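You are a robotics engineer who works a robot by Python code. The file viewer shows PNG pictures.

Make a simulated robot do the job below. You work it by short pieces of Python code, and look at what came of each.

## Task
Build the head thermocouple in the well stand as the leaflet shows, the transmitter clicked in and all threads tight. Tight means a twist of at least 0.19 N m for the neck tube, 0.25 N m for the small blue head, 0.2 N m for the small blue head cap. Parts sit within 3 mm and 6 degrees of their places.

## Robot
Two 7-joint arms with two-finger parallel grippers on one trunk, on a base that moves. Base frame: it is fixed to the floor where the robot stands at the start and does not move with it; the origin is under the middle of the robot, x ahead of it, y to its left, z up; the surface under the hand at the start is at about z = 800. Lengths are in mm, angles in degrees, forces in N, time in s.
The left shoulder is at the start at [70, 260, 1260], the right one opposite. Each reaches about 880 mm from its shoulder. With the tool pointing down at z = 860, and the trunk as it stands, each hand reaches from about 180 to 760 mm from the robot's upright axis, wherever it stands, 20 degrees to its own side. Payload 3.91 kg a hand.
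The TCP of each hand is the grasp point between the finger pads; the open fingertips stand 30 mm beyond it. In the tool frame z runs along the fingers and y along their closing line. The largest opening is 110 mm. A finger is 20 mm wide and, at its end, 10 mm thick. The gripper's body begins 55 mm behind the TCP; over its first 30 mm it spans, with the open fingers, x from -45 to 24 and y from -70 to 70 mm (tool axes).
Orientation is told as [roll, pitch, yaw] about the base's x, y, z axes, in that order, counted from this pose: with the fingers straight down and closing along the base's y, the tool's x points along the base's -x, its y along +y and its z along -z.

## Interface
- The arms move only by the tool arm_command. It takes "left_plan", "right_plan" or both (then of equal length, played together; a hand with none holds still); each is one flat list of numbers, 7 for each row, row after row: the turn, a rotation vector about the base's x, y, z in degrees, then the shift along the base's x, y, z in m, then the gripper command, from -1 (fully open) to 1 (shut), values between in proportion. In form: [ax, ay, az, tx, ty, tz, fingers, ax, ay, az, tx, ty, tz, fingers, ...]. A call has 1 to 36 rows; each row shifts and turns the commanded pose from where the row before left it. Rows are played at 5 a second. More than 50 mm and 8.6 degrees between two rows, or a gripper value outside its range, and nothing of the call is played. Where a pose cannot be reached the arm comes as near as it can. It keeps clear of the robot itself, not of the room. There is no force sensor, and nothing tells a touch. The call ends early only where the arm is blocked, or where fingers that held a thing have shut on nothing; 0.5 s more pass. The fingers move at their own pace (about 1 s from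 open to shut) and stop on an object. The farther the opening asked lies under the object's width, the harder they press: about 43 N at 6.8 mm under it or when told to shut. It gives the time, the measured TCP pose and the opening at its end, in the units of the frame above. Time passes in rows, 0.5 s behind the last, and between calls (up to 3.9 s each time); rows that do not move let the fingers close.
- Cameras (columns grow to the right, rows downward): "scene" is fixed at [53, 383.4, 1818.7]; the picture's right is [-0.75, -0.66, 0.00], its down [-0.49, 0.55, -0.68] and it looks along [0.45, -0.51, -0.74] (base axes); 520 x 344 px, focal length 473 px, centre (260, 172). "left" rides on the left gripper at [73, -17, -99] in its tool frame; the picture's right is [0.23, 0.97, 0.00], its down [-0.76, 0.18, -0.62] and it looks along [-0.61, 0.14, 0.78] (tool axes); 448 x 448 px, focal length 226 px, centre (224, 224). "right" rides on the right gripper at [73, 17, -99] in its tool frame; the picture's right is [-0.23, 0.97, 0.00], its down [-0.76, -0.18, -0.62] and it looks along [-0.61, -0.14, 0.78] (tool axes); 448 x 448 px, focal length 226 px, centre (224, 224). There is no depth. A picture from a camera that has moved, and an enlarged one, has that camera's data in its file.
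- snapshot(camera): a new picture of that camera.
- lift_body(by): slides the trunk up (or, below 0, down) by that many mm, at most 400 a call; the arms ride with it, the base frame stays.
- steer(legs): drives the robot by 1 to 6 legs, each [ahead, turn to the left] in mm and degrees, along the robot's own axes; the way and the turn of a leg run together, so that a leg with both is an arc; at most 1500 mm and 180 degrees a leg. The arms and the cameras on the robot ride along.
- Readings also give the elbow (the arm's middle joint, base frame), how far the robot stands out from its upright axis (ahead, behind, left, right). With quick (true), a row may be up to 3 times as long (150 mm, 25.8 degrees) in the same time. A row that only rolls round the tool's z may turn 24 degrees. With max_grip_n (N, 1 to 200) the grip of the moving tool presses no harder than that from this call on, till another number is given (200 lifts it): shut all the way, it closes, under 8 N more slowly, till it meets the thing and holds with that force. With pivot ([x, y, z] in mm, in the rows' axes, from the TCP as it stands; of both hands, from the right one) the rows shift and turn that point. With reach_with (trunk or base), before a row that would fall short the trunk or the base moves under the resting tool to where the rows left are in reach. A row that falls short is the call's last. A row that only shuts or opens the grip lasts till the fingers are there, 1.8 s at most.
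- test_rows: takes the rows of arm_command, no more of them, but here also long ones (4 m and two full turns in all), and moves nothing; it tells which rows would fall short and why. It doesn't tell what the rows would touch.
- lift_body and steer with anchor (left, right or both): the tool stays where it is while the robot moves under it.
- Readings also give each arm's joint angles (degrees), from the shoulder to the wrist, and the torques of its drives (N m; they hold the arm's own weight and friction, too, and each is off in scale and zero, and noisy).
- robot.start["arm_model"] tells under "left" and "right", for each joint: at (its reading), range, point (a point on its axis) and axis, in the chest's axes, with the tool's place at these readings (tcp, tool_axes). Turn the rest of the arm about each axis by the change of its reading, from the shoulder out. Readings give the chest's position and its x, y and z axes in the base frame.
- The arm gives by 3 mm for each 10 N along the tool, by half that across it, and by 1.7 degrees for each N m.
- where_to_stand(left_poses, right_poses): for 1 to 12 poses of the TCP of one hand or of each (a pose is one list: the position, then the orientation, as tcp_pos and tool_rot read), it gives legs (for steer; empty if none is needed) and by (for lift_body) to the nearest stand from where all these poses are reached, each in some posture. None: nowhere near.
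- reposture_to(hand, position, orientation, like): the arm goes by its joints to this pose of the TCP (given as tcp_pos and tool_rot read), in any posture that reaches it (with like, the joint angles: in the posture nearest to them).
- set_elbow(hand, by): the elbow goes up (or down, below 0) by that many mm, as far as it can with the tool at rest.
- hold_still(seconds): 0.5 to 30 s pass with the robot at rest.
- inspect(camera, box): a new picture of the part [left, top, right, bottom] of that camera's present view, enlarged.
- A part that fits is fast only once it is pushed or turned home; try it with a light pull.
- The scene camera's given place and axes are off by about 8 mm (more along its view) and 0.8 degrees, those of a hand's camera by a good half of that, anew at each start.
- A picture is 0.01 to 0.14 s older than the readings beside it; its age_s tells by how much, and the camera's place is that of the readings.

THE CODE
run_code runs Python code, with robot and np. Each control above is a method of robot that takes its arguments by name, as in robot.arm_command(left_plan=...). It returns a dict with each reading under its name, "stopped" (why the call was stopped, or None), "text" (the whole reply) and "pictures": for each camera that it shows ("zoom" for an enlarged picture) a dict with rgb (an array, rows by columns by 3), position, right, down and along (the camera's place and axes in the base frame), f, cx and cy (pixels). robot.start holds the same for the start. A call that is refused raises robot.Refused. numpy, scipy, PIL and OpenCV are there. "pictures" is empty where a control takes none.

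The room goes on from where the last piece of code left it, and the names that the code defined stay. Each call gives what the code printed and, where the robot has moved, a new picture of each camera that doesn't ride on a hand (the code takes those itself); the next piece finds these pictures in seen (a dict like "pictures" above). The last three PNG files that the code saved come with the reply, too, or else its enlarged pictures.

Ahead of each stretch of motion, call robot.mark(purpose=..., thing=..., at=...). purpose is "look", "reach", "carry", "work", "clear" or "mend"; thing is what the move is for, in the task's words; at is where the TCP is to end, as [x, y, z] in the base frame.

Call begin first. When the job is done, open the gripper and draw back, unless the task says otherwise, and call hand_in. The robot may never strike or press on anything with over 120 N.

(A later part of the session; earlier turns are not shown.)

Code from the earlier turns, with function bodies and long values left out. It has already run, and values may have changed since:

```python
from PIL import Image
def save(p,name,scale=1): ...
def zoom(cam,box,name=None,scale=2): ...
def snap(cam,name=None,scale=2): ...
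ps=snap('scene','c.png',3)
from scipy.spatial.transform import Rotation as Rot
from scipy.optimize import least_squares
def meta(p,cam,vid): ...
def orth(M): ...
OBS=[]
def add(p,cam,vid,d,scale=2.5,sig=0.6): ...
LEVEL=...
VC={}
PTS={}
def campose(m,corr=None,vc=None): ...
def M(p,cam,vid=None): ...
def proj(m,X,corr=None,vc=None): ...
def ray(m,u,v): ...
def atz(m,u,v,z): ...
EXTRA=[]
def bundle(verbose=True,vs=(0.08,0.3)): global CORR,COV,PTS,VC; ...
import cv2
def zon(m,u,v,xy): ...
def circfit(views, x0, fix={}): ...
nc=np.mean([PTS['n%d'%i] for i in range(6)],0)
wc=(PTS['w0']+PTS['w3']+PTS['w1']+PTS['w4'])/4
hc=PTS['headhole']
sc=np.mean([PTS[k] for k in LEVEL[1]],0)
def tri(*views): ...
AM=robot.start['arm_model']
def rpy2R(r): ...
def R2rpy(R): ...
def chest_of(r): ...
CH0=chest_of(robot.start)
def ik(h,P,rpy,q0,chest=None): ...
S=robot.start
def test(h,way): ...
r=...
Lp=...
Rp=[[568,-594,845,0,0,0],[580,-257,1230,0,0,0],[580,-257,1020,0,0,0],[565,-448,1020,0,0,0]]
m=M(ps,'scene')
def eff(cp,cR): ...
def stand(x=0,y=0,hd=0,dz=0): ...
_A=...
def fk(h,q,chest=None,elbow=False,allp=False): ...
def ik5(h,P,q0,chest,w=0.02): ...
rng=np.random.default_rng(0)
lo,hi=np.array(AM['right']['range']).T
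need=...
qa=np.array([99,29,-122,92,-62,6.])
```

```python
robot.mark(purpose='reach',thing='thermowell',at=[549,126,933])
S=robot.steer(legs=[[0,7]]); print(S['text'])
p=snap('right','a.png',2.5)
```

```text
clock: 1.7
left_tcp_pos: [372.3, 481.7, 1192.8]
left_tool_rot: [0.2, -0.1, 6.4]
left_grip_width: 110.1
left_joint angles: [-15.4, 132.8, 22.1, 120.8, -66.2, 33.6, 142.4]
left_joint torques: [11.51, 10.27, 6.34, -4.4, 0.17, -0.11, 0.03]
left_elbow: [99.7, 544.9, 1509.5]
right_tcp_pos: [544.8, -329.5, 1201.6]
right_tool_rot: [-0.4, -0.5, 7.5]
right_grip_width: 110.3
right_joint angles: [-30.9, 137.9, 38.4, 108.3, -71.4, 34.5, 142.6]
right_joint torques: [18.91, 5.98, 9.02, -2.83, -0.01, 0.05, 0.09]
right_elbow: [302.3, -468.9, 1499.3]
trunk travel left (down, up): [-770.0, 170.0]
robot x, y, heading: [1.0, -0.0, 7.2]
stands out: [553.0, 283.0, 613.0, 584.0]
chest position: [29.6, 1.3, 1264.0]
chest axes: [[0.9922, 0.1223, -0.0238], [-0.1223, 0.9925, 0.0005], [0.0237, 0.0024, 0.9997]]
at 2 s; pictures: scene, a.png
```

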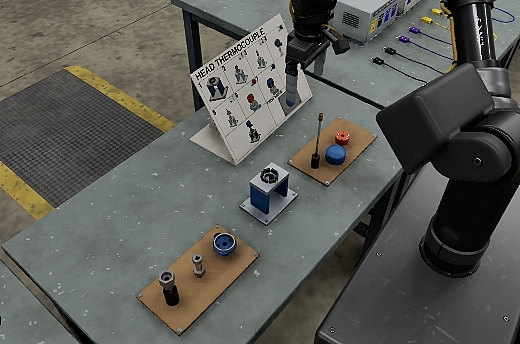

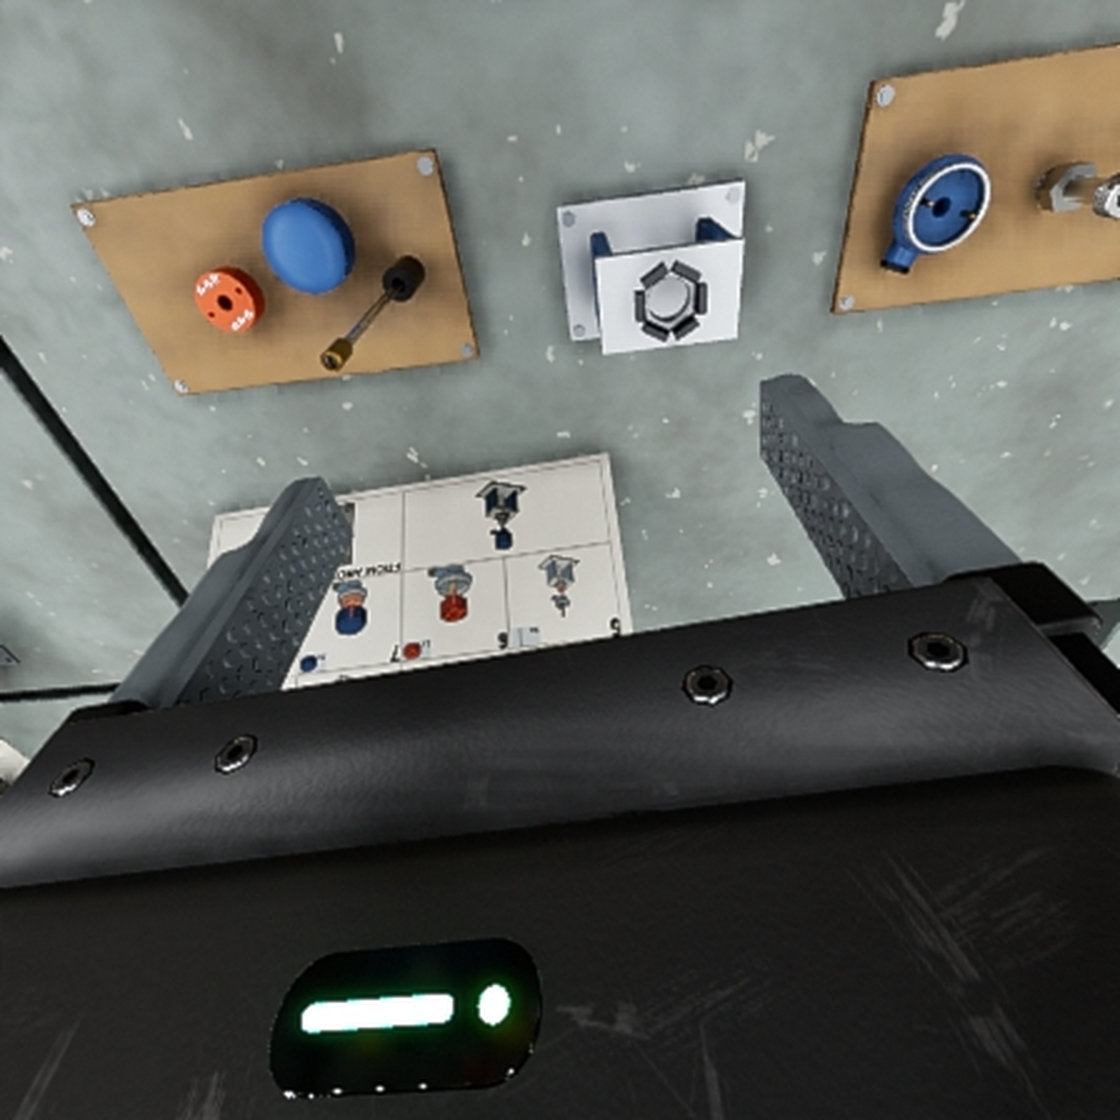

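```python
def zoom_at(cam,X,mag=6,base=None):
    base=base or snap(cam); m=M(base,cam); u,v=proj(m,X); H,W=base['rgb'].shape[:2]; w,h=W/mag,H/mag
    if not(3<u<W-3 and 3<v<H-3): return None
    l=float(np.clip(u-w/2,0,W-w)); t=float(np.clip(v-h/2,0,H-h))
    return zoom(cam,[int(l),int(t),int(l+w),int(t+h)])
MONT={}
def montage(cam,vid,names,fn='a.png',half=25,T=250,cols=5,gain=1.0):
    base=snap(cam); tiles=[]
    for n in names:
        p=zoom_at(cam,PTS[n],6,base)
        if p is None: continue
        if cam!='scene' and proj(M(base,cam),PTS[n])[1]>285: continue
        m=M(p,cam,vid); u,v=proj(m,PTS[n]); u0,v0=int(round(u))-half,int(round(v))-half
        im=Image.fromarray(p['rgb']).crop((u0,v0,u0+2*half,v0+2*half)).resize((T,T),Image.BICUBIC)
        a=np.clip(np.array(im)*gain,0,255).astype(np.uint8); cv2.putText(a,n,(3,14),0,0.5,(255,255,0),1); tiles.append((n,m,u0,v0,a))
    rows=(len(tiles)+cols-1)//cols; A=np.zeros((rows*T,cols*T,3),np.uint8); D={}
    for i,(n,m,u0,v0,a) in enumerate(tiles):
        x,y=i%cols*T,i//cols*T; A[y:y+T,x:x+T]=a; D[n]=(m,u0,v0,x,y,T/(2*half))
    MONT[vid]=D; Image.fromarray(A).save(fn)
def addm(vid,d,sig=0.5):
    for n,(U,V) in d.items():
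        m,u0,v0,x,y,s=MONT[vid][n]; OBS.append((m,n,u0+(U-x)/s,v0+(V-y)/s,sig))
FIX=LEVEL[0]+LEVEL[1]+LEVEL[2]
READ={'r0':robot.start,'r1':S}
montage('right','r1',FIX+['ins','th1','th2','pinL','pinR'])
```

```text
at 2 s; pictures: a.png
```

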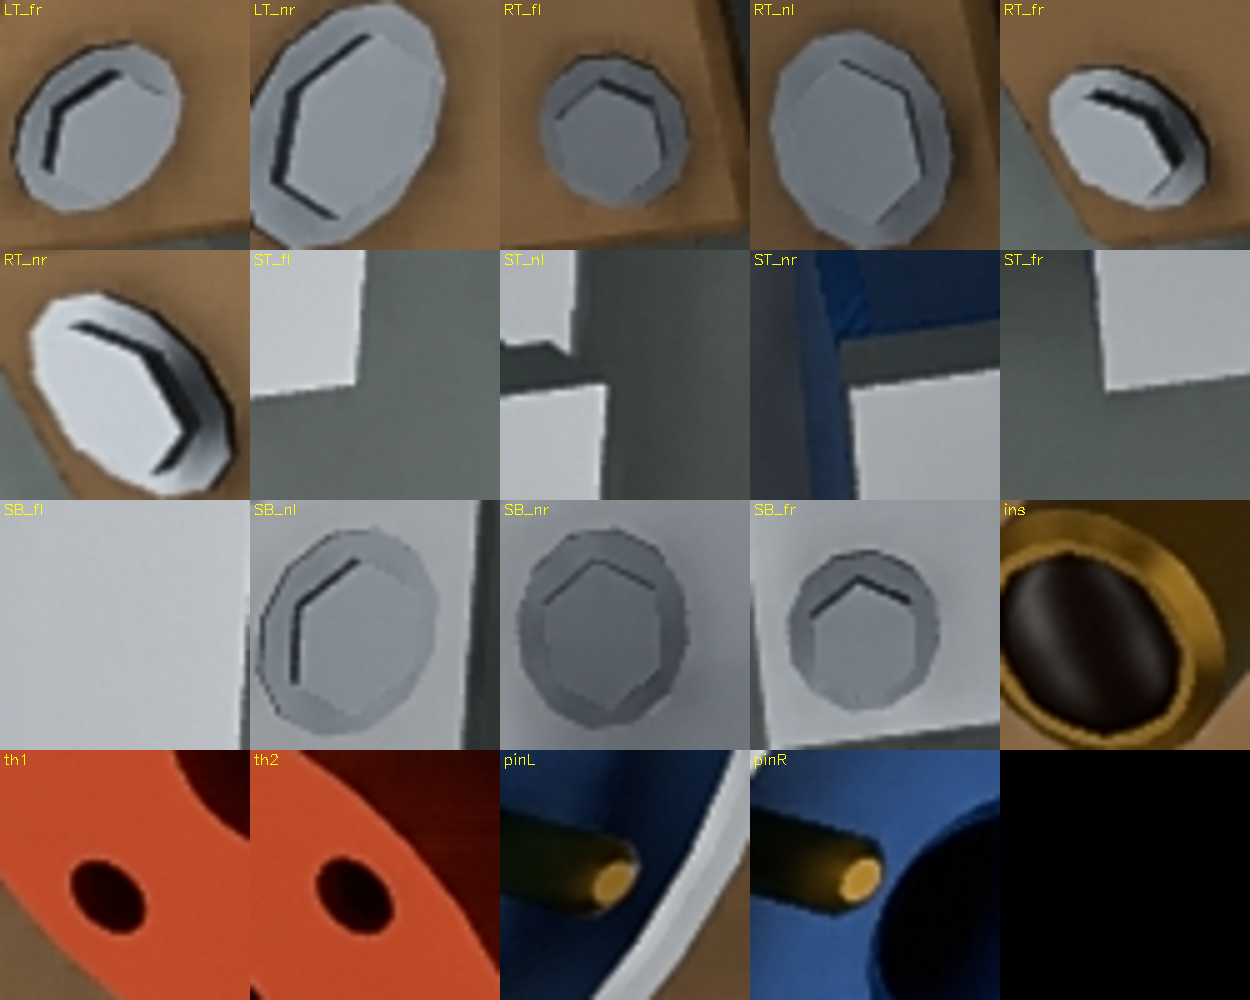

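```python
addm('r1',dict(LT_fr=(109,134),LT_nr=(354,128),RT_fl=(610,140),RT_nl=(857,144),RT_fr=(1116,147),RT_nr=(110,400),ST_fl=(356,385),ST_nl=(607,384),ST_nr=(850,388),ST_fr=(1106,391),SB_nl=(359,637),SB_nr=(602,636),SB_fr=(864,645),ins=(1092,643),th1=(108,897),th2=(355,896),pinL=(613,881),pinR=(860,880)))
bundle(False,(0.12,0.3))
q,e,mg=ik5('right',np.array([550,-70,1150]),qa,stand(0,0,7,0)); y0=R2rpy(fk('right',np.append(q,0),stand(0,0,7,0))[1])[2]%360
qt=np.append(q,y0-100); print(qt,e,mg)
robot.mark(purpose='reach',thing='thermowell',at=[549,126,933])
try:
    S=robot.reposture_to(hand='right',position=[550,-70,1150],orientation=[0,0,100],like=[float(a) for a in qt]); print(S['text'])
    READ['r2']=S
    p=snap('right','b.png',2.5)
    montage('right','r2',FIX+['w%d'%i for i in range(6)]+['n%d'%i for i in range(6)]+['pinL','pinR'],half=35)
except robot.Refused as ex: print('refused',ex)
```

```text
scene [  0.41  -0.01  -0.08   2.91   7.24 -10.69] +- [0.11 0.16 0.17 3.2  2.88 5.35]
left [ 0.05 -0.17  0.05 -4.37  1.86  0.9 ] +- [0.21 0.28 0.21 3.53 2.36 3.69]
right [-0.02  0.29  0.14  2.32  1.37  5.02] +- [0.17 0.17 0.18 2.92 2.46 3.92]
l0 [-0.01  0.   -0.02  0.02 -0.03  0.01]
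r0 [ 0.01 -0.05  0.06 -0.04 -0.25  0.26]
r1 [ 0.02  0.04 -0.05  0.04  0.28 -0.26]
rms 0.3149858122130147 [(np.float64(0.9), 'r0', 'SB_fr'), (np.float64(0.7), 'l0', 'w5'), (np.float64(0.7), 's', 'w5'), (np.float64(0.6), 'r0', 'pinL'), (np.float64(0.5), 's', 'pinR')]
[ 131.38   14.42 -123.54  104.03  -59.24   32.28   83.9 ] 0.00864088044256732 23.459907645137335
clock: 8.5
left_tcp_pos: [375.2, 481.4, 1192.3]
left_tool_rot: [0.2, -0.2, 6.2]
left_grip_width: 110.1
left_joint angles: [-15.7, 132.9, 22.3, 120.9, -66.0, 33.4, 142.6]
left_joint torques: [10.96, 10.61, 6.39, -4.74, 0.2, -0.13, 0.03]
left_elbow: [103.7, 548.0, 1506.5]
right_tcp_pos: [549.4, -69.3, 1150.8]
right_tool_rot: [0.1, 0.1, 100.0]
right_grip_width: 110.3
right_joint angles: [129.8, 15.1, -120.7, 103.8, -62.5, 31.4, 83.3]
right_joint torques: [23.97, -0.09, 8.67, -2.93, 0.04, 0.19, 0.06]
right_elbow: [402.4, -286.7, 1484.3]
trunk travel left (down, up): [-770.0, 170.0]
robot x, y, heading: [1.0, -0.0, 7.2]
stands out: [607.0, 283.0, 613.0, 403.0]
chest position: [29.4, 1.8, 1263.5]
chest axes: [[0.9922, 0.1222, -0.0236], [-0.1223, 0.9925, 0.0001], [0.0235, 0.0028, 0.9997]]
at 8 s; pictures: scene, b.png, a.png
```

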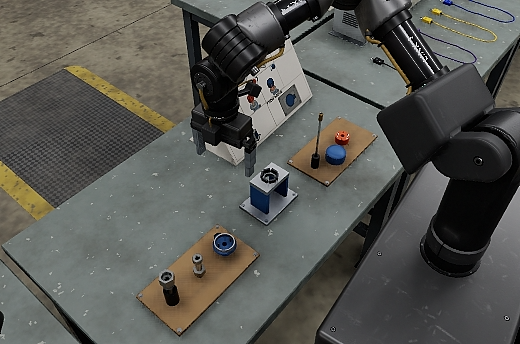

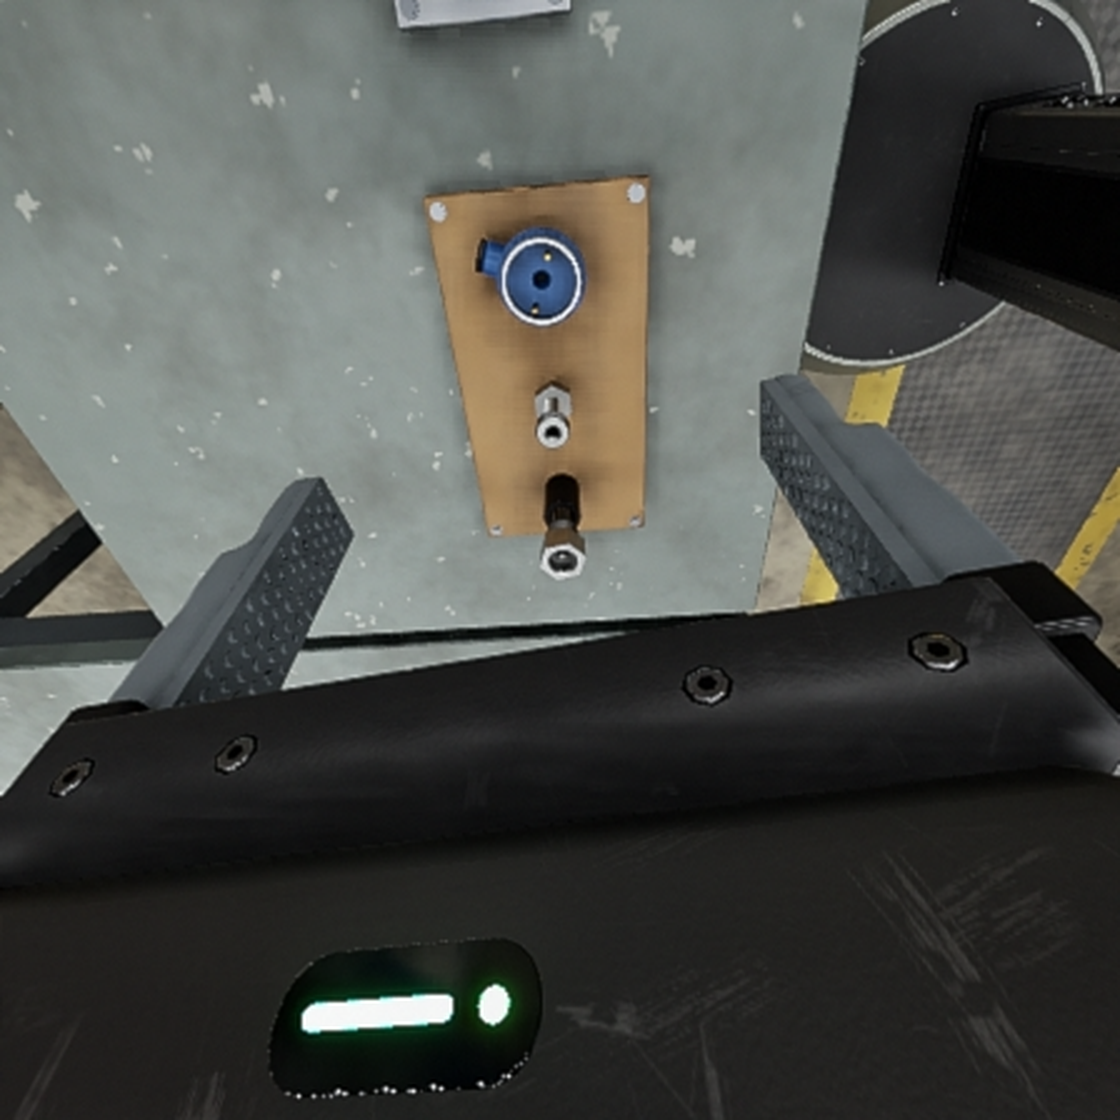

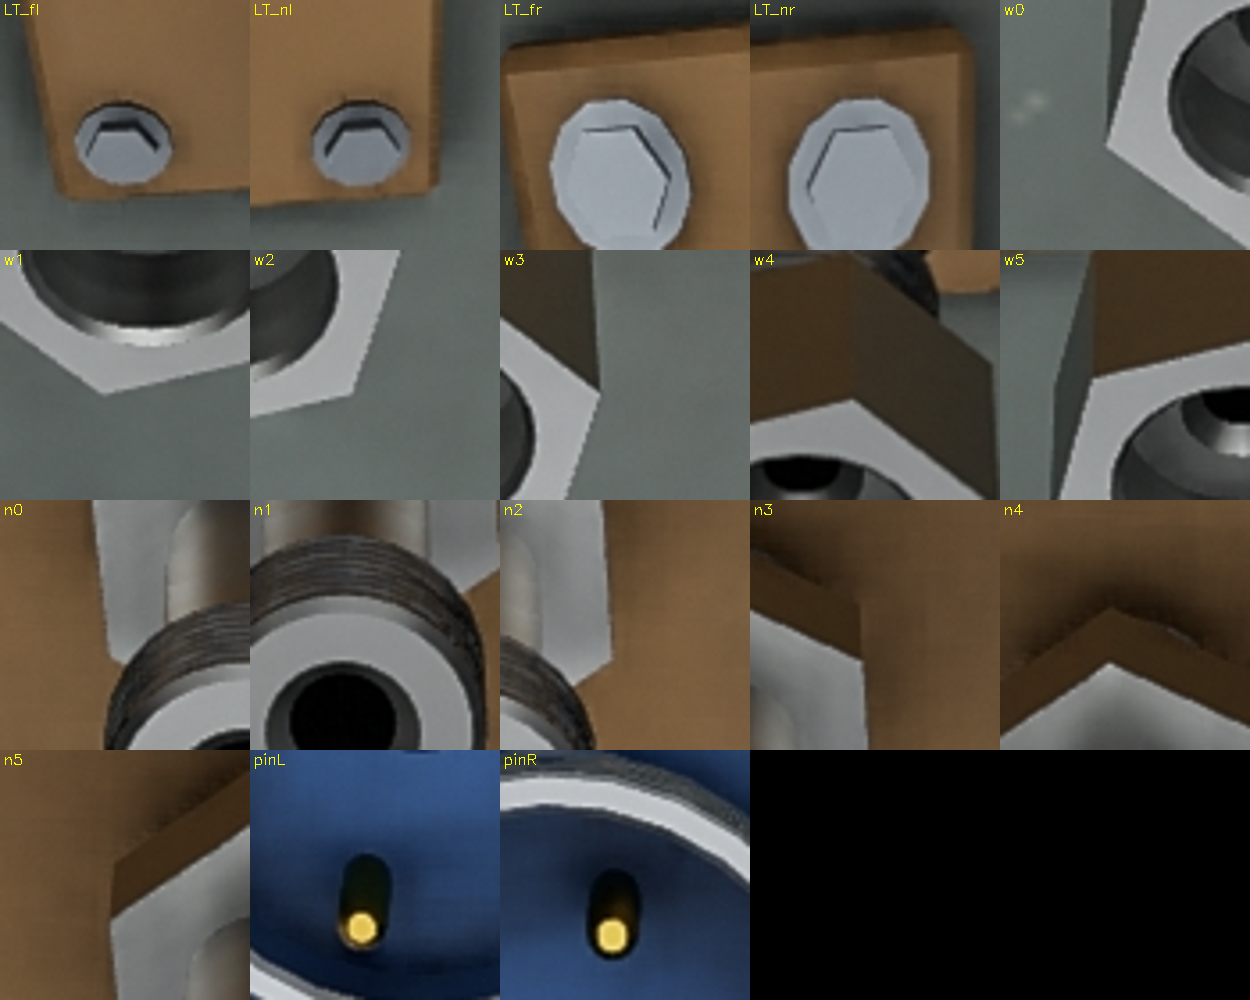

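```python
addm('r2',dict(LT_fl=(122,153),LT_nl=(362,151),LT_fr=(618,181),LT_nr=(861,181),w0=(1107,146),w1=(106,394),w2=(352,394),w3=(600,395),w4=(852,400),w5=(1093,380),n0=(110,657),n2=(611,659),n3=(862,661),n4=(1109,662),n5=(110,920),pinL=(362,928),pinR=(612,935)))
OBS[:]=[o for o in OBS if not(o[0]['vid']=='l0' and o[1]=='w5')]
bundle(True,(0.12,0.3))
zf1=zoom('right',[90,170,165,245],'a.png',2.5); zf2=zoom('right',[280,130,355,205],'b.png',2.5)
```

```text
scene [ 0.4  -0.04 -0.07  3.03  7.24 -9.82] +- [0.08 0.14 0.15 2.61 2.42 4.81]
left [ 0.14 -0.2  -0.05 -4.43  1.78  0.96] +- [0.16 0.18 0.19 3.15 2.21 2.77]
right [-0.08  0.28  0.14  5.54  0.58  2.62] +- [0.11 0.14 0.16 0.98 1.9  2.36]
l0 [-0.02  0.01 -0.01  0.02 -0.03  0.01]
r0 [ 0.04 -0.02  0.06 -0.09 -0.2   0.3 ]
r1 [ 0.04  0.06 -0.05  0.09  0.25 -0.19]
r2 [ 0.06 -0.05 -0.   -0.01 -0.01 -0.09]
rms 0.32205248757882526 [(np.float64(0.9), 'r0', 'SB_fr'), (np.float64(0.8), 'l0', 'n5'), (np.float64(0.8), 's', 'n0'), (np.float64(0.7), 's', 'pinR'), (np.float64(0.7), 'r0', 'pinL')]
LT_fl [615.56 167.27 812.  ] [1.84 2.13 4.07]
LT_fr [622.14 -93.79 812.  ] [1.45 1.07 4.07]
LT_nl [484.12 163.78 811.96] [1.45 2.01 4.07]
LT_nr [490.9  -97.31 812.  ] [0.92 0.86 4.06]
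RT_fl [ 630.41 -410.33  811.99] [1.58 1.53 4.07]
RT_fr [ 637.   -670.7   811.98] [2.11 2.77 4.07]
RT_nl [ 499.07 -413.67  812.  ] [1.12 1.36 4.07]
RT_nr [ 505.81 -674.17  811.98] [1.79 2.65 4.07]
SB_fl [ 619.82 -191.39  813.55] [1.46 1.04 4.07]
SB_fr [ 623.15 -312.99  813.54] [1.45 1.14 4.07]
SB_nl [ 538.15 -193.45  813.58] [1.03 0.78 4.07]
SB_nr [ 541.45 -315.08  813.54] [1.1  1.   4.07]
ST_fl [ 609.11 -206.8   904.98] [1.29 0.89 3.72]
ST_fr [ 611.38 -298.31  904.99] [1.34 1.05 3.72]
ST_nl [ 549.41 -208.44  905.01] [1.02 0.76 3.72]
ST_nr [ 551.68 -299.91  904.97] [1.08 0.94 3.72]
headhole [555.54 -54.77 838.14] [1.19 1.08 3.98]
ins [ 564.88 -442.41 1010.43] [1.38 1.48 3.41]
insh [ 565.21 -442.41  851.98] [1.4  1.55 3.98]
n0 [566.36  43.32 835.03] [1.4  1.49 3.98]
n1 [552.75  50.74 835.1 ] [1.38 1.51 3.98]
n2 [539.69  42.51 835.06] [1.3  1.46 3.97]
n3 [539.89  26.91 835.08] [1.27 1.39 3.97]
n4 [553.59  19.37 835.1 ] [1.3  1.37 3.97]
n5 [566.63  27.36 835.21] [1.37 1.43 3.98]
pinL [560.66 -39.03 851.92] [1.22 1.13 3.92]
pinR [550.24 -70.28 851.98] [1.14 1.   3.92]
tc [ 569.32 -587.28  830.28] [1.73 2.3  4.08]
th1 [ 576.72 -601.98  830.27] [1.77 2.37 4.08]
th2 [ 561.93 -572.58  830.28] [1.66 2.2  4.08]
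w0 [568.23 128.77 916.12] [1.53 1.86 3.63]
w1 [555.69 141.72 916.13] [1.52 1.91 3.63]
w2 [538.43 137.54 916.22] [1.46 1.87 3.62]
w3 [533.39 120.54 916.03] [1.4  1.79 3.62]
w4 [545.8  107.42 916.05] [1.41 1.74 3.63]
w5 [563.25 111.86 915.83] [1.48 1.78 3.64]
at 8 s; pictures: a.png, b.png
```

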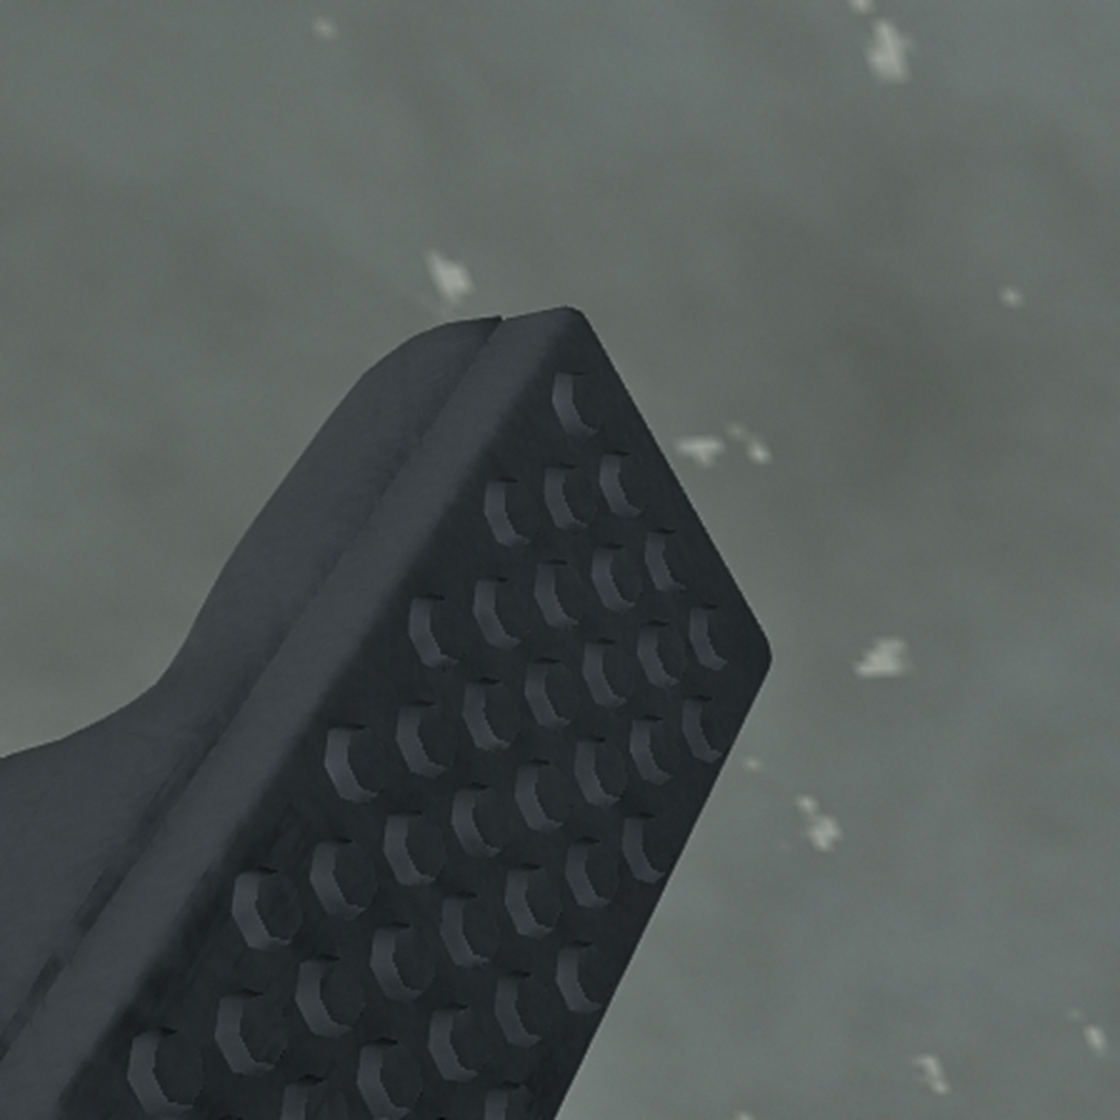

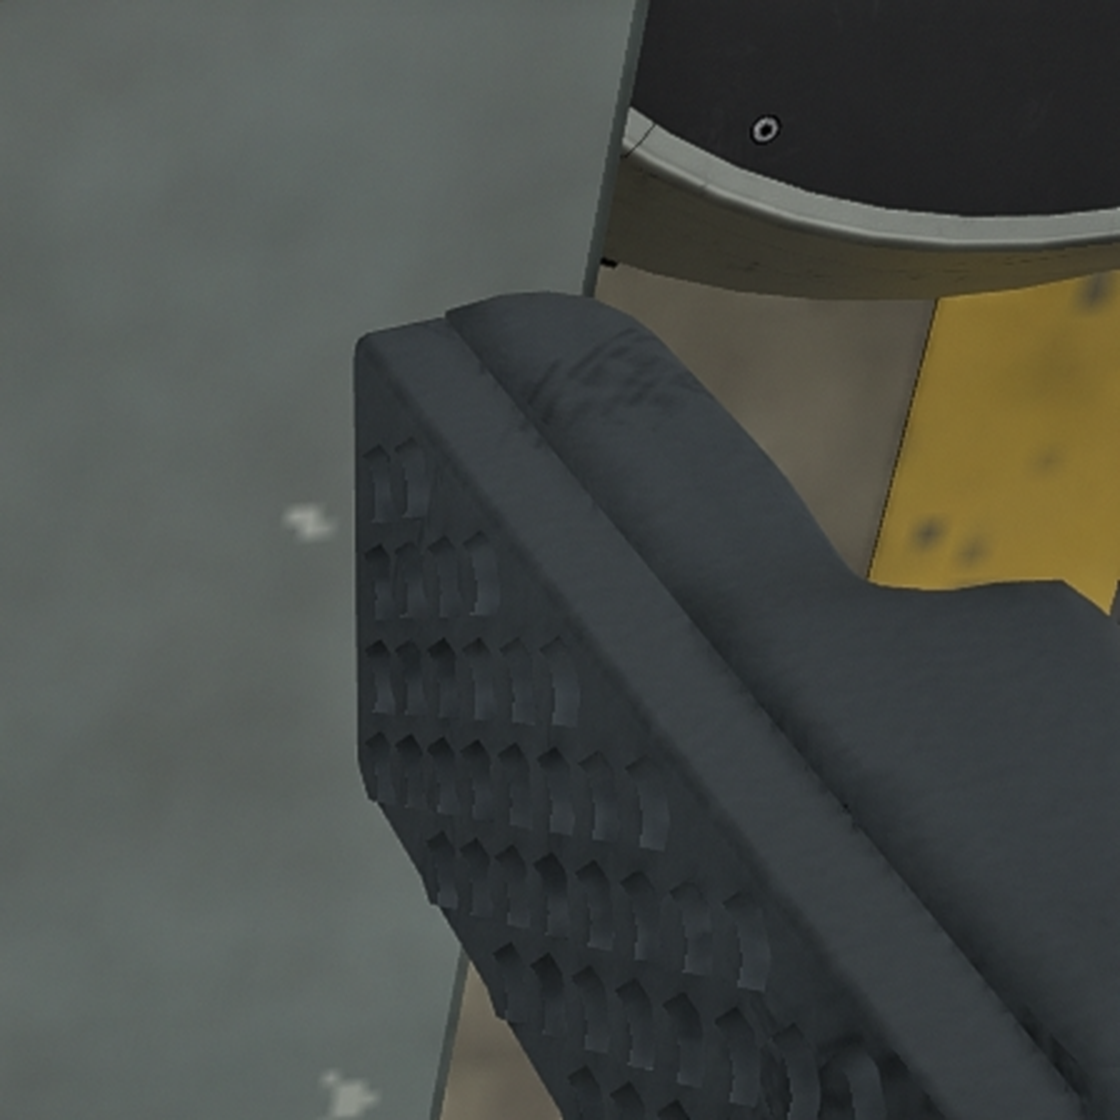

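```python
def pose(r,h='right'): return np.array(r[h+'_tcp_pos'],float),rpy2R(r[h+'_tool_rot'])
Rs=[];ps_=[]
for v in ('r0','r1','r2'):
    m=[o[0] for o in OBS if o[0]['vid']==v][0]; P,T=pose(READ[v]); Rs.append(T.T@m['R']); ps_.append(T.T@(m['pos']-P))
print(np.array(ps_)); print([np.degrees(Rot.from_matrix(R@Rs[0].T).as_rotvec()) for R in Rs])
CT_R=orth(np.mean(Rs,0)); CT_p=np.mean(ps_,0)
def MT(p):
    m=M(p,'right'); m['R']=CT_R; m['pos']=CT_p; return m
FT=[(MT(zf1),577,305,1,-1),(MT(zf1),774,655,-1,-1),(MT(zf2),354,340,1,1),(MT(zf2),358,770,-1,1)]
for m,u,v,sx,sy in FT: print(atz(m,u/2.5,v/2.5,30))
def fing(c,vc,P):
    X=[]
    for m,u,v,sx,sy in FT:
        R,pos=campose(m,c,{}); d=R@np.array([(u/2.5-m['cx'])/m['f'],(v/2.5-m['cy'])/m['f'],1]); X.append(pos+d*(30-pos[2])/d[2])
    X=np.array(X)
    return [X[:2,0].mean()/0.25,X[2:,0].mean()/0.25,X[:,1].mean()/0.25,((X[2:,1].mean()-X[:2,1].mean())-111)/0.8]
EXTRA[:]=[fing]
bundle(False,(0.12,0.3))
for m,u,v,sx,sy in FT: print(atz(m,u/2.5,v/2.5,30))
def summary():
    global nc,wc,hc,sc
    nc=np.mean([PTS['n%d'%i] for i in range(6)],0); wc=np.mean([PTS['w%d'%i] for i in range(6)],0); hc=PTS['headhole']; sc=np.mean([PTS[k] for k in LEVEL[1]],0)
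    print('neck',nc,'well',wc,'head',hc,'stand',sc,'bolt',PTS['LT_fl'])
    for k,c in (('w',wc),('n',nc)): print(k,np.mean([(np.degrees(np.arctan2(*(PTS[k+str(i)]-c)[1::-1]))-60*i+30)%360-30 for i in range(6)]),np.mean([np.linalg.norm(PTS[k+str(i)]-c) for i in range(6)])*3**.5)
    d=PTS['ST_fl']+PTS['ST_nl']-PTS['ST_fr']-PTS['ST_nr']; print('stand yaw',np.degrees(np.arctan2(d[1],d[0]))-90,np.linalg.norm(d)/2)
summary()
```

```text
[[  72.92   18.04  -98.98]
 [  72.54   17.03 -100.66]
 [  73.36   17.04  -99.24]]
[array([0., 0., 0.]), array([-0.15, -0.04, -0.07]), array([0.04, 0.05, 0.01])]
[ 11.18 -53.97  30.  ]
[ -8.06 -54.03  30.  ]
[10.97 56.81 30.  ]
[-8.12 56.8  30.  ]
scene [  0.39  -0.08  -0.13   2.66   7.14 -14.63] +- [0.08 0.11 0.1  2.17 1.83 3.16]
left [ 0.15 -0.15 -0.09 -1.62  2.55  0.62] +- [0.16 0.17 0.16 2.2  1.45 1.67]
right [-0.04  0.33  0.09  4.49  2.17  2.77] +- [0.11 0.11 0.1  0.38 0.33 0.92]
l0 [-0.02  0.01 -0.    0.02 -0.01  0.01]
r0 [ 0.07 -0.02  0.07 -0.09 -0.23  0.27]
r1 [ 0.07  0.06 -0.04  0.1   0.42 -0.17]
r2 [ 0.   -0.06 -0.   -0.01 -0.13 -0.1 ]
rms 0.3313108663408872 [(np.float64(1.0), 'r0', 'SB_fr'), (np.float64(0.8), 's', 'pinR'), (np.float64(0.8), 'l0', 'n5'), (np.float64(0.8), 's', 'n0'), (np.float64(0.7), 'r0', 'pinL')]
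[  9.73 -55.66  30.  ]
[ -9.62 -55.69  30.  ]
[ 9.63 55.83 30.  ]
[-9.58 55.83 30.  ]
neck [554.13  36.48 833.51] well [551.66 126.53 914.94] head [556.62 -53.79 836.59] stand [ 581.95 -253.51  903.58] bolt [616.7  169.38 810.22]
w 13.807597318511698 31.087652053064676
n 31.38716214575038 27.10753863675654
stand yaw 1.4881181333639688 92.05152895980898
at 8 s; pictures: none, as the robot has not moved
```

```python
CMD=dict(p=np.array([550.,-70,1150]),yaw=100.,w=110.,tilt=np.zeros(2))
LOG=[]
def G(w): return float(np.clip(1-w/55.,-1,1))
def Rc(yaw,tilt): return Rot.from_rotvec(np.radians([tilt[0],tilt[1],0])).as_matrix()@rpy2R([0,0,yaw])
def rows_from(states):
    rows=[]; c=CMD
    for s in states:
        rv=np.degrees(Rot.from_matrix(Rc(s['yaw'],s['tilt'])@Rc(c['yaw'],c['tilt']).T).as_rotvec())
        rows+=[round(float(a),5) for a in rv]+[round(float(a),7) for a in (s['p']-c['p'])/1000]+[G(s['w'])]; c=s
    return rows
def status(r=None):
    r=r or S; P,T=pose(r); e=np.degrees(Rot.from_matrix(T@Rc(CMD['yaw'],CMD['tilt']).T).as_rotvec())
    print('t',r['clock'],'cmd',CMD['p'],round(CMD['yaw'],1),'| err',P-CMD['p'],e,'w',r['right_grip_width'],'| q',np.round(r['right_joint angles']),'tq',r['right_joint torques'],r['stopped'] or '')
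def play(states,check=True,**kw):
    global S,CMD
    for i in range(0,len(states),36):
        part=states[i:i+36]; rows=rows_from(part)
        if check:
            t=robot.test_rows(right_plan=rows)['text']
            if 'would fall short' in t: print(t); raise RuntimeError('short')
        S=robot.arm_command(right_plan=rows,**kw); CMD=dict(part[-1]); LOG.append((dict(CMD),{k:v for k,v in S.items() if k!='pictures'})); status()
        if S['stopped']: print(S['text']); raise RuntimeError('stopped')
    return S
def path(pts,yaw=None,w=None,v=40,vr=8.0,rad=30,yspan=(0,1),wspan=(0,1),tilt=None,nmin=1):
    # polyline with rounded corners, eased at both ends
    P=[CMD['p']]+[np.array(p,float) for p in pts]; D=[P[0]]
    for i in range(1,len(P)-1):
        a,b=P[i-1]-P[i],P[i+1]-P[i]; ra=min(rad,np.linalg.norm(a)*.5); rb=min(rad,np.linalg.norm(b)*.5)
        A,B=P[i]+a/np.linalg.norm(a)*ra,P[i]+b/np.linalg.norm(b)*rb
        D+=[(1-t)**2*A+2*t*(1-t)*P[i]+t*t*B for t in np.linspace(0,1,12)]
    D=np.array(D+[P[-1]]); s=np.concatenate([[0],np.cumsum(np.linalg.norm(np.diff(D,axis=0),axis=1))]); L=s[-1]
    yaw=CMD['yaw'] if yaw is None else yaw; w=CMD['w'] if w is None else w; tilt=CMD['tilt'] if tilt is None else np.array(tilt,float)
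    u=np.linspace(0,1,801); X=np.stack([np.interp(u*L,s,D[:,k]) for k in range(3)],1)
    Y=CMD['yaw']+(yaw-CMD['yaw'])*np.clip((u-yspan[0])/(yspan[1]-yspan[0]),0,1)
    c=np.concatenate([[0],np.cumsum(np.maximum(np.linalg.norm(np.diff(X,axis=0),axis=1)/v,np.abs(np.diff(Y))/vr)+1e-9)])
    n=max(nmin,int(np.ceil(c[-1]-1e-4)))
    while True:
        k=np.arange(n); wt=np.minimum(1,np.minimum(k+1,n-k)/2.5) if n>2 else np.ones(n)
        if wt.sum()>=c[-1]-1e-4: break
        n+=1
    U=np.interp(np.cumsum(wt)/wt.sum()*c[-1],c,u)
    return [dict(p=np.array([np.interp(a,u,X[:,k]) for k in range(3)]),yaw=float(np.interp(a,u,Y)),w=CMD['w']+(w-CMD['w'])*float(np.clip((a-wspan[0])/(wspan[1]-wspan[0]),0,1)),tilt=CMD['tilt']+(tilt-CMD['tilt'])*a) for a in U]
def grip(w,**kw): return play([dict(CMD,w=w)],check=False,**kw)
robot.mark(purpose='reach',thing='thermowell',at=[551.7,126.5,935])
play(path([[551.7,126.5,1030],[551.7,126.5,968]],yaw=133.8,w=52,yspan=(0,.8),wspan=(0,.7)))
READ['r3']=S
p=snap('right','b.png',2.5)
montage('right','r3',FIX+['w%d'%i for i in range(6)],half=50)
```

```text
t 11.4 cmd [551.7 126.5 968. ] 133.8 | err [0.7 0.6 0.6] [-0.21  0.22 -0.  ] w 52.3 | q [ 104.  -15. -122.   71.  -60.   23.   51.] tq [27.15, 0.63, 7.73, -2.65, 0.03, 0.2, 0.08]
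at 11 s; pictures: scene, b.png, a.png
```

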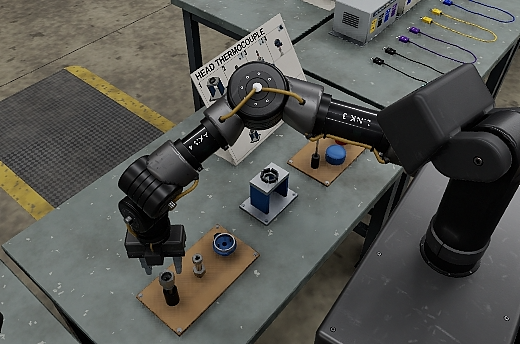

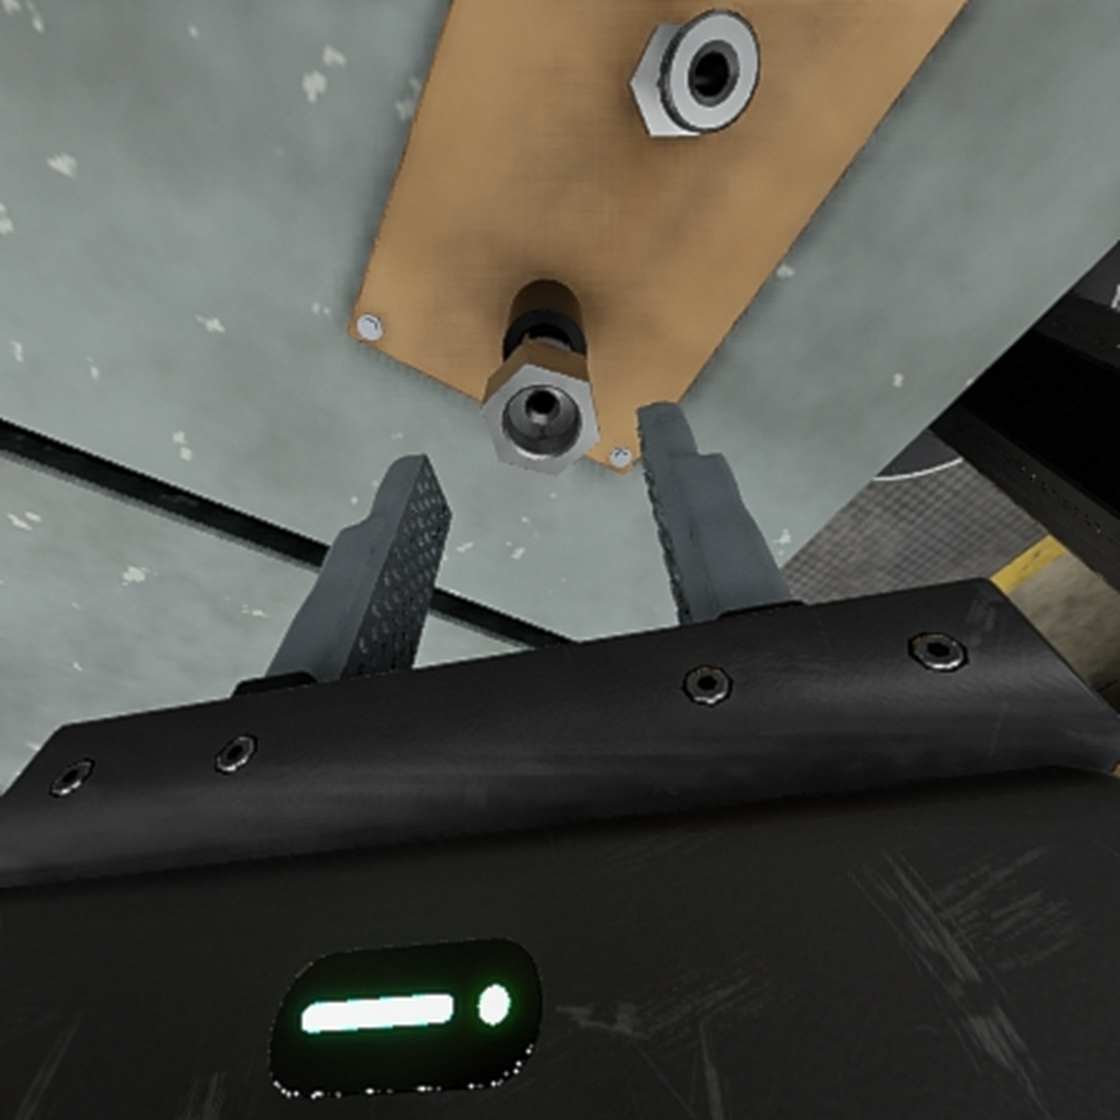

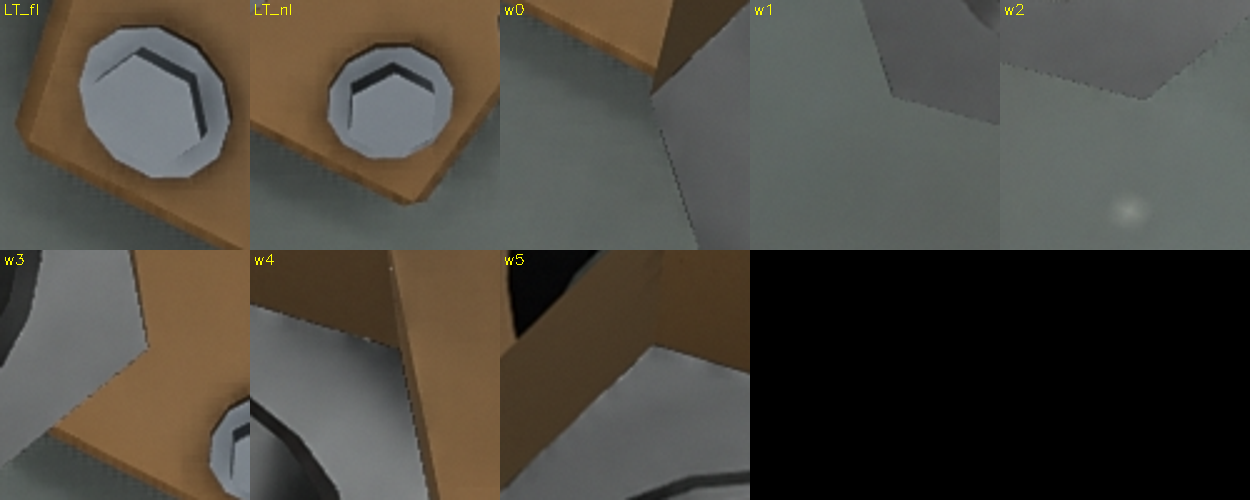

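```python
addm('r3',dict(LT_fl=(148,110),LT_nl=(392,112),w0=(651,96),w1=(893,96),w2=(1145,100),w3=(148,348),w4=(402,350),w5=(653,345)),sig=0.8)
bundle(False,(0.12,0.5)); summary()
m=MONT['r3']['w0'][0]; P,T=pose(S); print(T.T@(m['pos']-P), np.degrees(Rot.from_matrix(T.T@m['R']@CT_R.T).as_rotvec()))
print('well in tool',T.T@(wc-P-VC['r3'][3:]))
```

```text
scene [  0.39   0.01  -0.18   1.2    7.39 -12.51] +- [0.08 0.1  0.08 1.95 1.71 2.09]
left [ 0.23 -0.21 -0.11 -2.34  2.1   2.02] +- [0.15 0.16 0.16 1.6  1.4  1.5 ]
right [0.04 0.32 0.06 4.44 2.34 3.2 ] +- [0.09 0.1  0.09 0.35 0.31 0.85]
l0 [-0.03  0.02 -0.    0.07 -0.05  0.02]
r0 [ 0.04 -0.04  0.06 -0.16 -0.33  0.34]
r1 [ 0.04  0.06 -0.04  0.17  0.5  -0.27]
r2 [ 0.01  0.02 -0.03 -0.01 -0.54 -0.5 ]
r3 [ 0.04 -0.09  0.02 -0.03  0.38  0.4 ]
rms 0.34656127980997886 [(np.float64(0.9), 'r0', 'SB_fr'), (np.float64(0.8), 's', 'pinR'), (np.float64(0.8), 'l0', 'n5'), (np.float64(0.8), 'r3', 'w1'), (np.float64(0.8), 's', 'n0')]
neck [553.8   35.63 833.17] well [551.46 125.66 914.37] head [556.28 -54.49 836.3 ] stand [ 581.76 -253.98  903.17] bolt [616.17 168.31 809.86]
w 13.606965235420555 31.039042397121968
n 31.380221948138622 27.067144210368134
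stand yaw 1.5103046260059898 92.01568381706556
[ 73.65  18.35 -99.01] [-0.15 -0.08  0.02]
well in tool [ 0.68  1.63 54.64]
at 11 s; pictures: none, as the robot has not moved
```

```python
robot.mark(purpose='reach',thing='thermowell',at=[551.2,125.5,934.6])
play(path([[551.2,125.5,934.6]],w=44,v=20))
grip(0)
p=zoom('right',[150,120,290,260],'a.png',2); zoom_at('scene',wc); save(zoom_at('scene',wc),'b.png',2)
```

```text
t 12.5 cmd [551.2 125.5 934.6] 133.8 | err [0. 0. 1.] [0.07 0.07 0.3 ] w 44.1 | q [  97.  -14. -120.   67.  -63.   17.   47.] tq [28.0, -0.3, 8.36, -1.47, 0.2, -0.05, 0.26] 
t 13.4 cmd [551.2 125.5 934.6] 133.8 | err [0.3 0.8 0.2] [-0.13  0.43  0.  ] w 31.1 | q [  97.  -14. -120.   67.  -63.   18.   47.] tq [28.98, 0.08, 9.26, -2.25, -0.05, 0.11, 0.07]
at 13 s; pictures: scene, a.png, b.png
```

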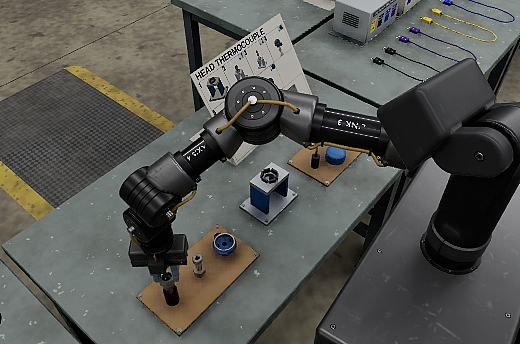

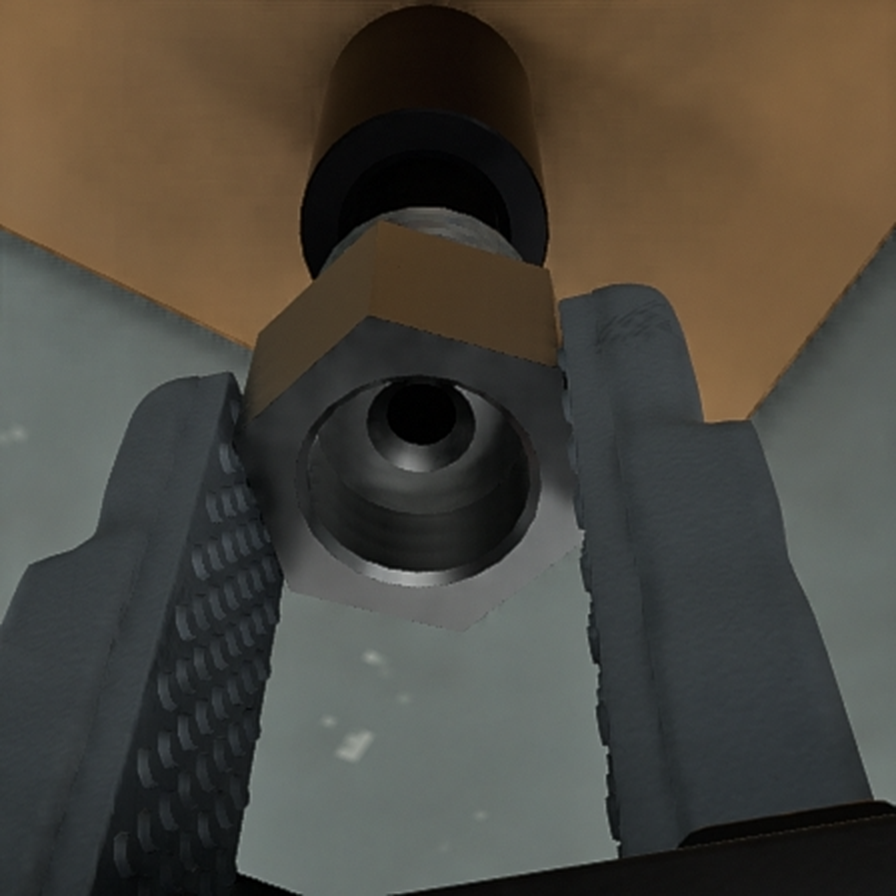

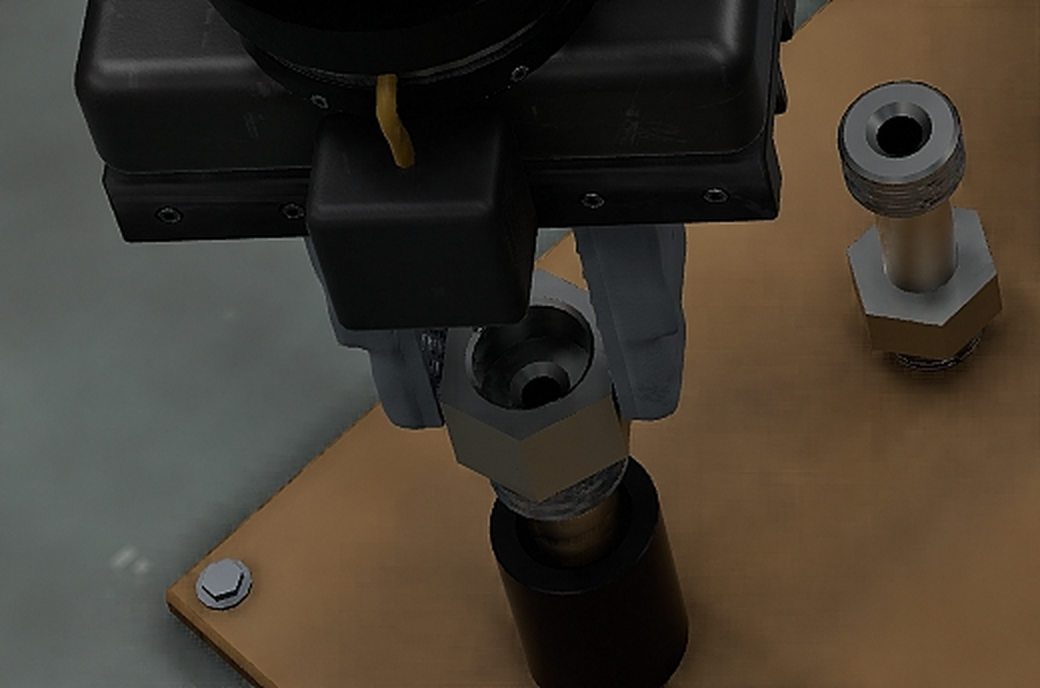

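```python
robot.mark(purpose='carry',thing='thermowell',at=[581.8,-254,945])
play(path([[551.2,125.5,1060],[581.8,-254,1060]],yaw=121.5,rad=55,yspan=(.3,1)))
READ['r4']=S
zh=zoom('right',[150,50,350,250],'b.png',2.5); zs=zoom_at('scene',sc+[0,0,60],4); save(zs,'c.png',2.5)
montage('right','r4',FIX+['pinL','pinR','n3','n4','n5'],half=40)
```

```text
t 14.7 cmd [ 581.8 -254.  1060. ] 121.5 | err [-29.8 358.9 -10.5] [ 0.12  0.34 12.3 ] w 0.0 | q [ 109.   -9. -112.   75.  -71.   23.   48.] tq [28.32, 1.11, 8.78, -2.51, 0.01, 0.09, 0.21] stopped in row 4 (right hand): the held thing left the tool; the commanded pose is now the measured one
clock: 14.7
left_tcp_pos: [373.5, 480.3, 1193.4]
left_tool_rot: [0.3, -0.2, 6.2]
left_grip_width: 110.1
left_joint angles: [-16.3, 132.3, 22.4, 121.4, -65.9, 32.5, 142.9]
left_joint torques: [11.54, 10.67, 6.25, -4.61, 0.09, -0.15, 0.06]
left_elbow: [109.1, 549.4, 1511.2]
right_tcp_pos: [552.0, 104.9, 1049.5]
right_tool_rot: [0.2, -0.3, 133.8]
right_grip_width: 0.0
right_joint angles: [109.1, -8.9, -111.5, 75.4, -70.6, 23.3, 48.2]
right_joint torques: [28.32, 1.11, 8.78, -2.51, 0.01, 0.09, 0.21]
right_elbow: [442.2, -119.3, 1376.4]
right joints allow a turn about the tool's z of: [130.0, -240.0]
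trunk travel left (down, up): [-775.0, 165.0]
robot x, y, heading: [1.0, -0.0, 7.2]
stands out: [621.0, 283.0, 614.0, 327.0]
chest position: [30.2, 1.5, 1270.0]
chest axes: [[0.9922, 0.1222, -0.0234], [-0.1222, 0.9925, 0.0012], [0.0234, 0.0016, 0.9997]]
stopped in row 4 (right hand): the held thing left the tool; the commanded pose is now the measured one
Traceback (most recent call last):
  File "code23", line 3, in <module>
    play(path([[551.2,125.5,1060],[581.8,-254,1060]],yaw=121.5,rad=55,yspan=(.3,1)))
    ~~~~^^^^^^^^^^^^^^^^^^^^^^^^^^^^^^^^^^^^^^^^^^^^^^^^^^^^^^^^^^^^^^^^^^^^^^^^^^^^
  File "code20", line 23, in play
    if S['stopped']: print(S['text']); raise RuntimeError('stopped')
                                       ^^^^^^^^^^^^^^^^^^^^^^^^^^^^^
RuntimeError: stopped
at 15 s; pictures: scene
```

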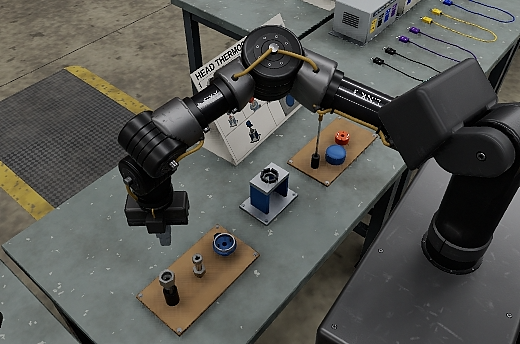

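```python
def resync():
    P,T=pose(S); y=S['right_tool_rot'][2]; y+=360*round((CMD['yaw']-y)/360)
    e=np.degrees(Rot.from_matrix(T@rpy2R([0,0,y]).T).as_rotvec()); CMD.update(p=P,yaw=y,tilt=e[:2])
resync(); print(CMD)
zs=zoom('scene',[140,250,227,308],'a.png',2.5)
zh=zoom_at('right',wc+[0,0,-20],5); save(zh,'b.png',2.5)
print(proj(M(zh,'right'),np.array([PTS['w%d'%i] for i in range(6)]))*2.5)
```

```text
{'p': array([ 552. ,  104.9, 1049.5]), 'yaw': 133.8, 'w': 0.0, 'tilt': array([0.08, 0.35])}
[[353.56 590.53]
 [416.23 788.08]
 [612.09 844.2 ]
 [759.54 712.36]
 [713.48 508.27]
 [501.05 443.05]]
at 15 s; pictures: a.png, b.png
```

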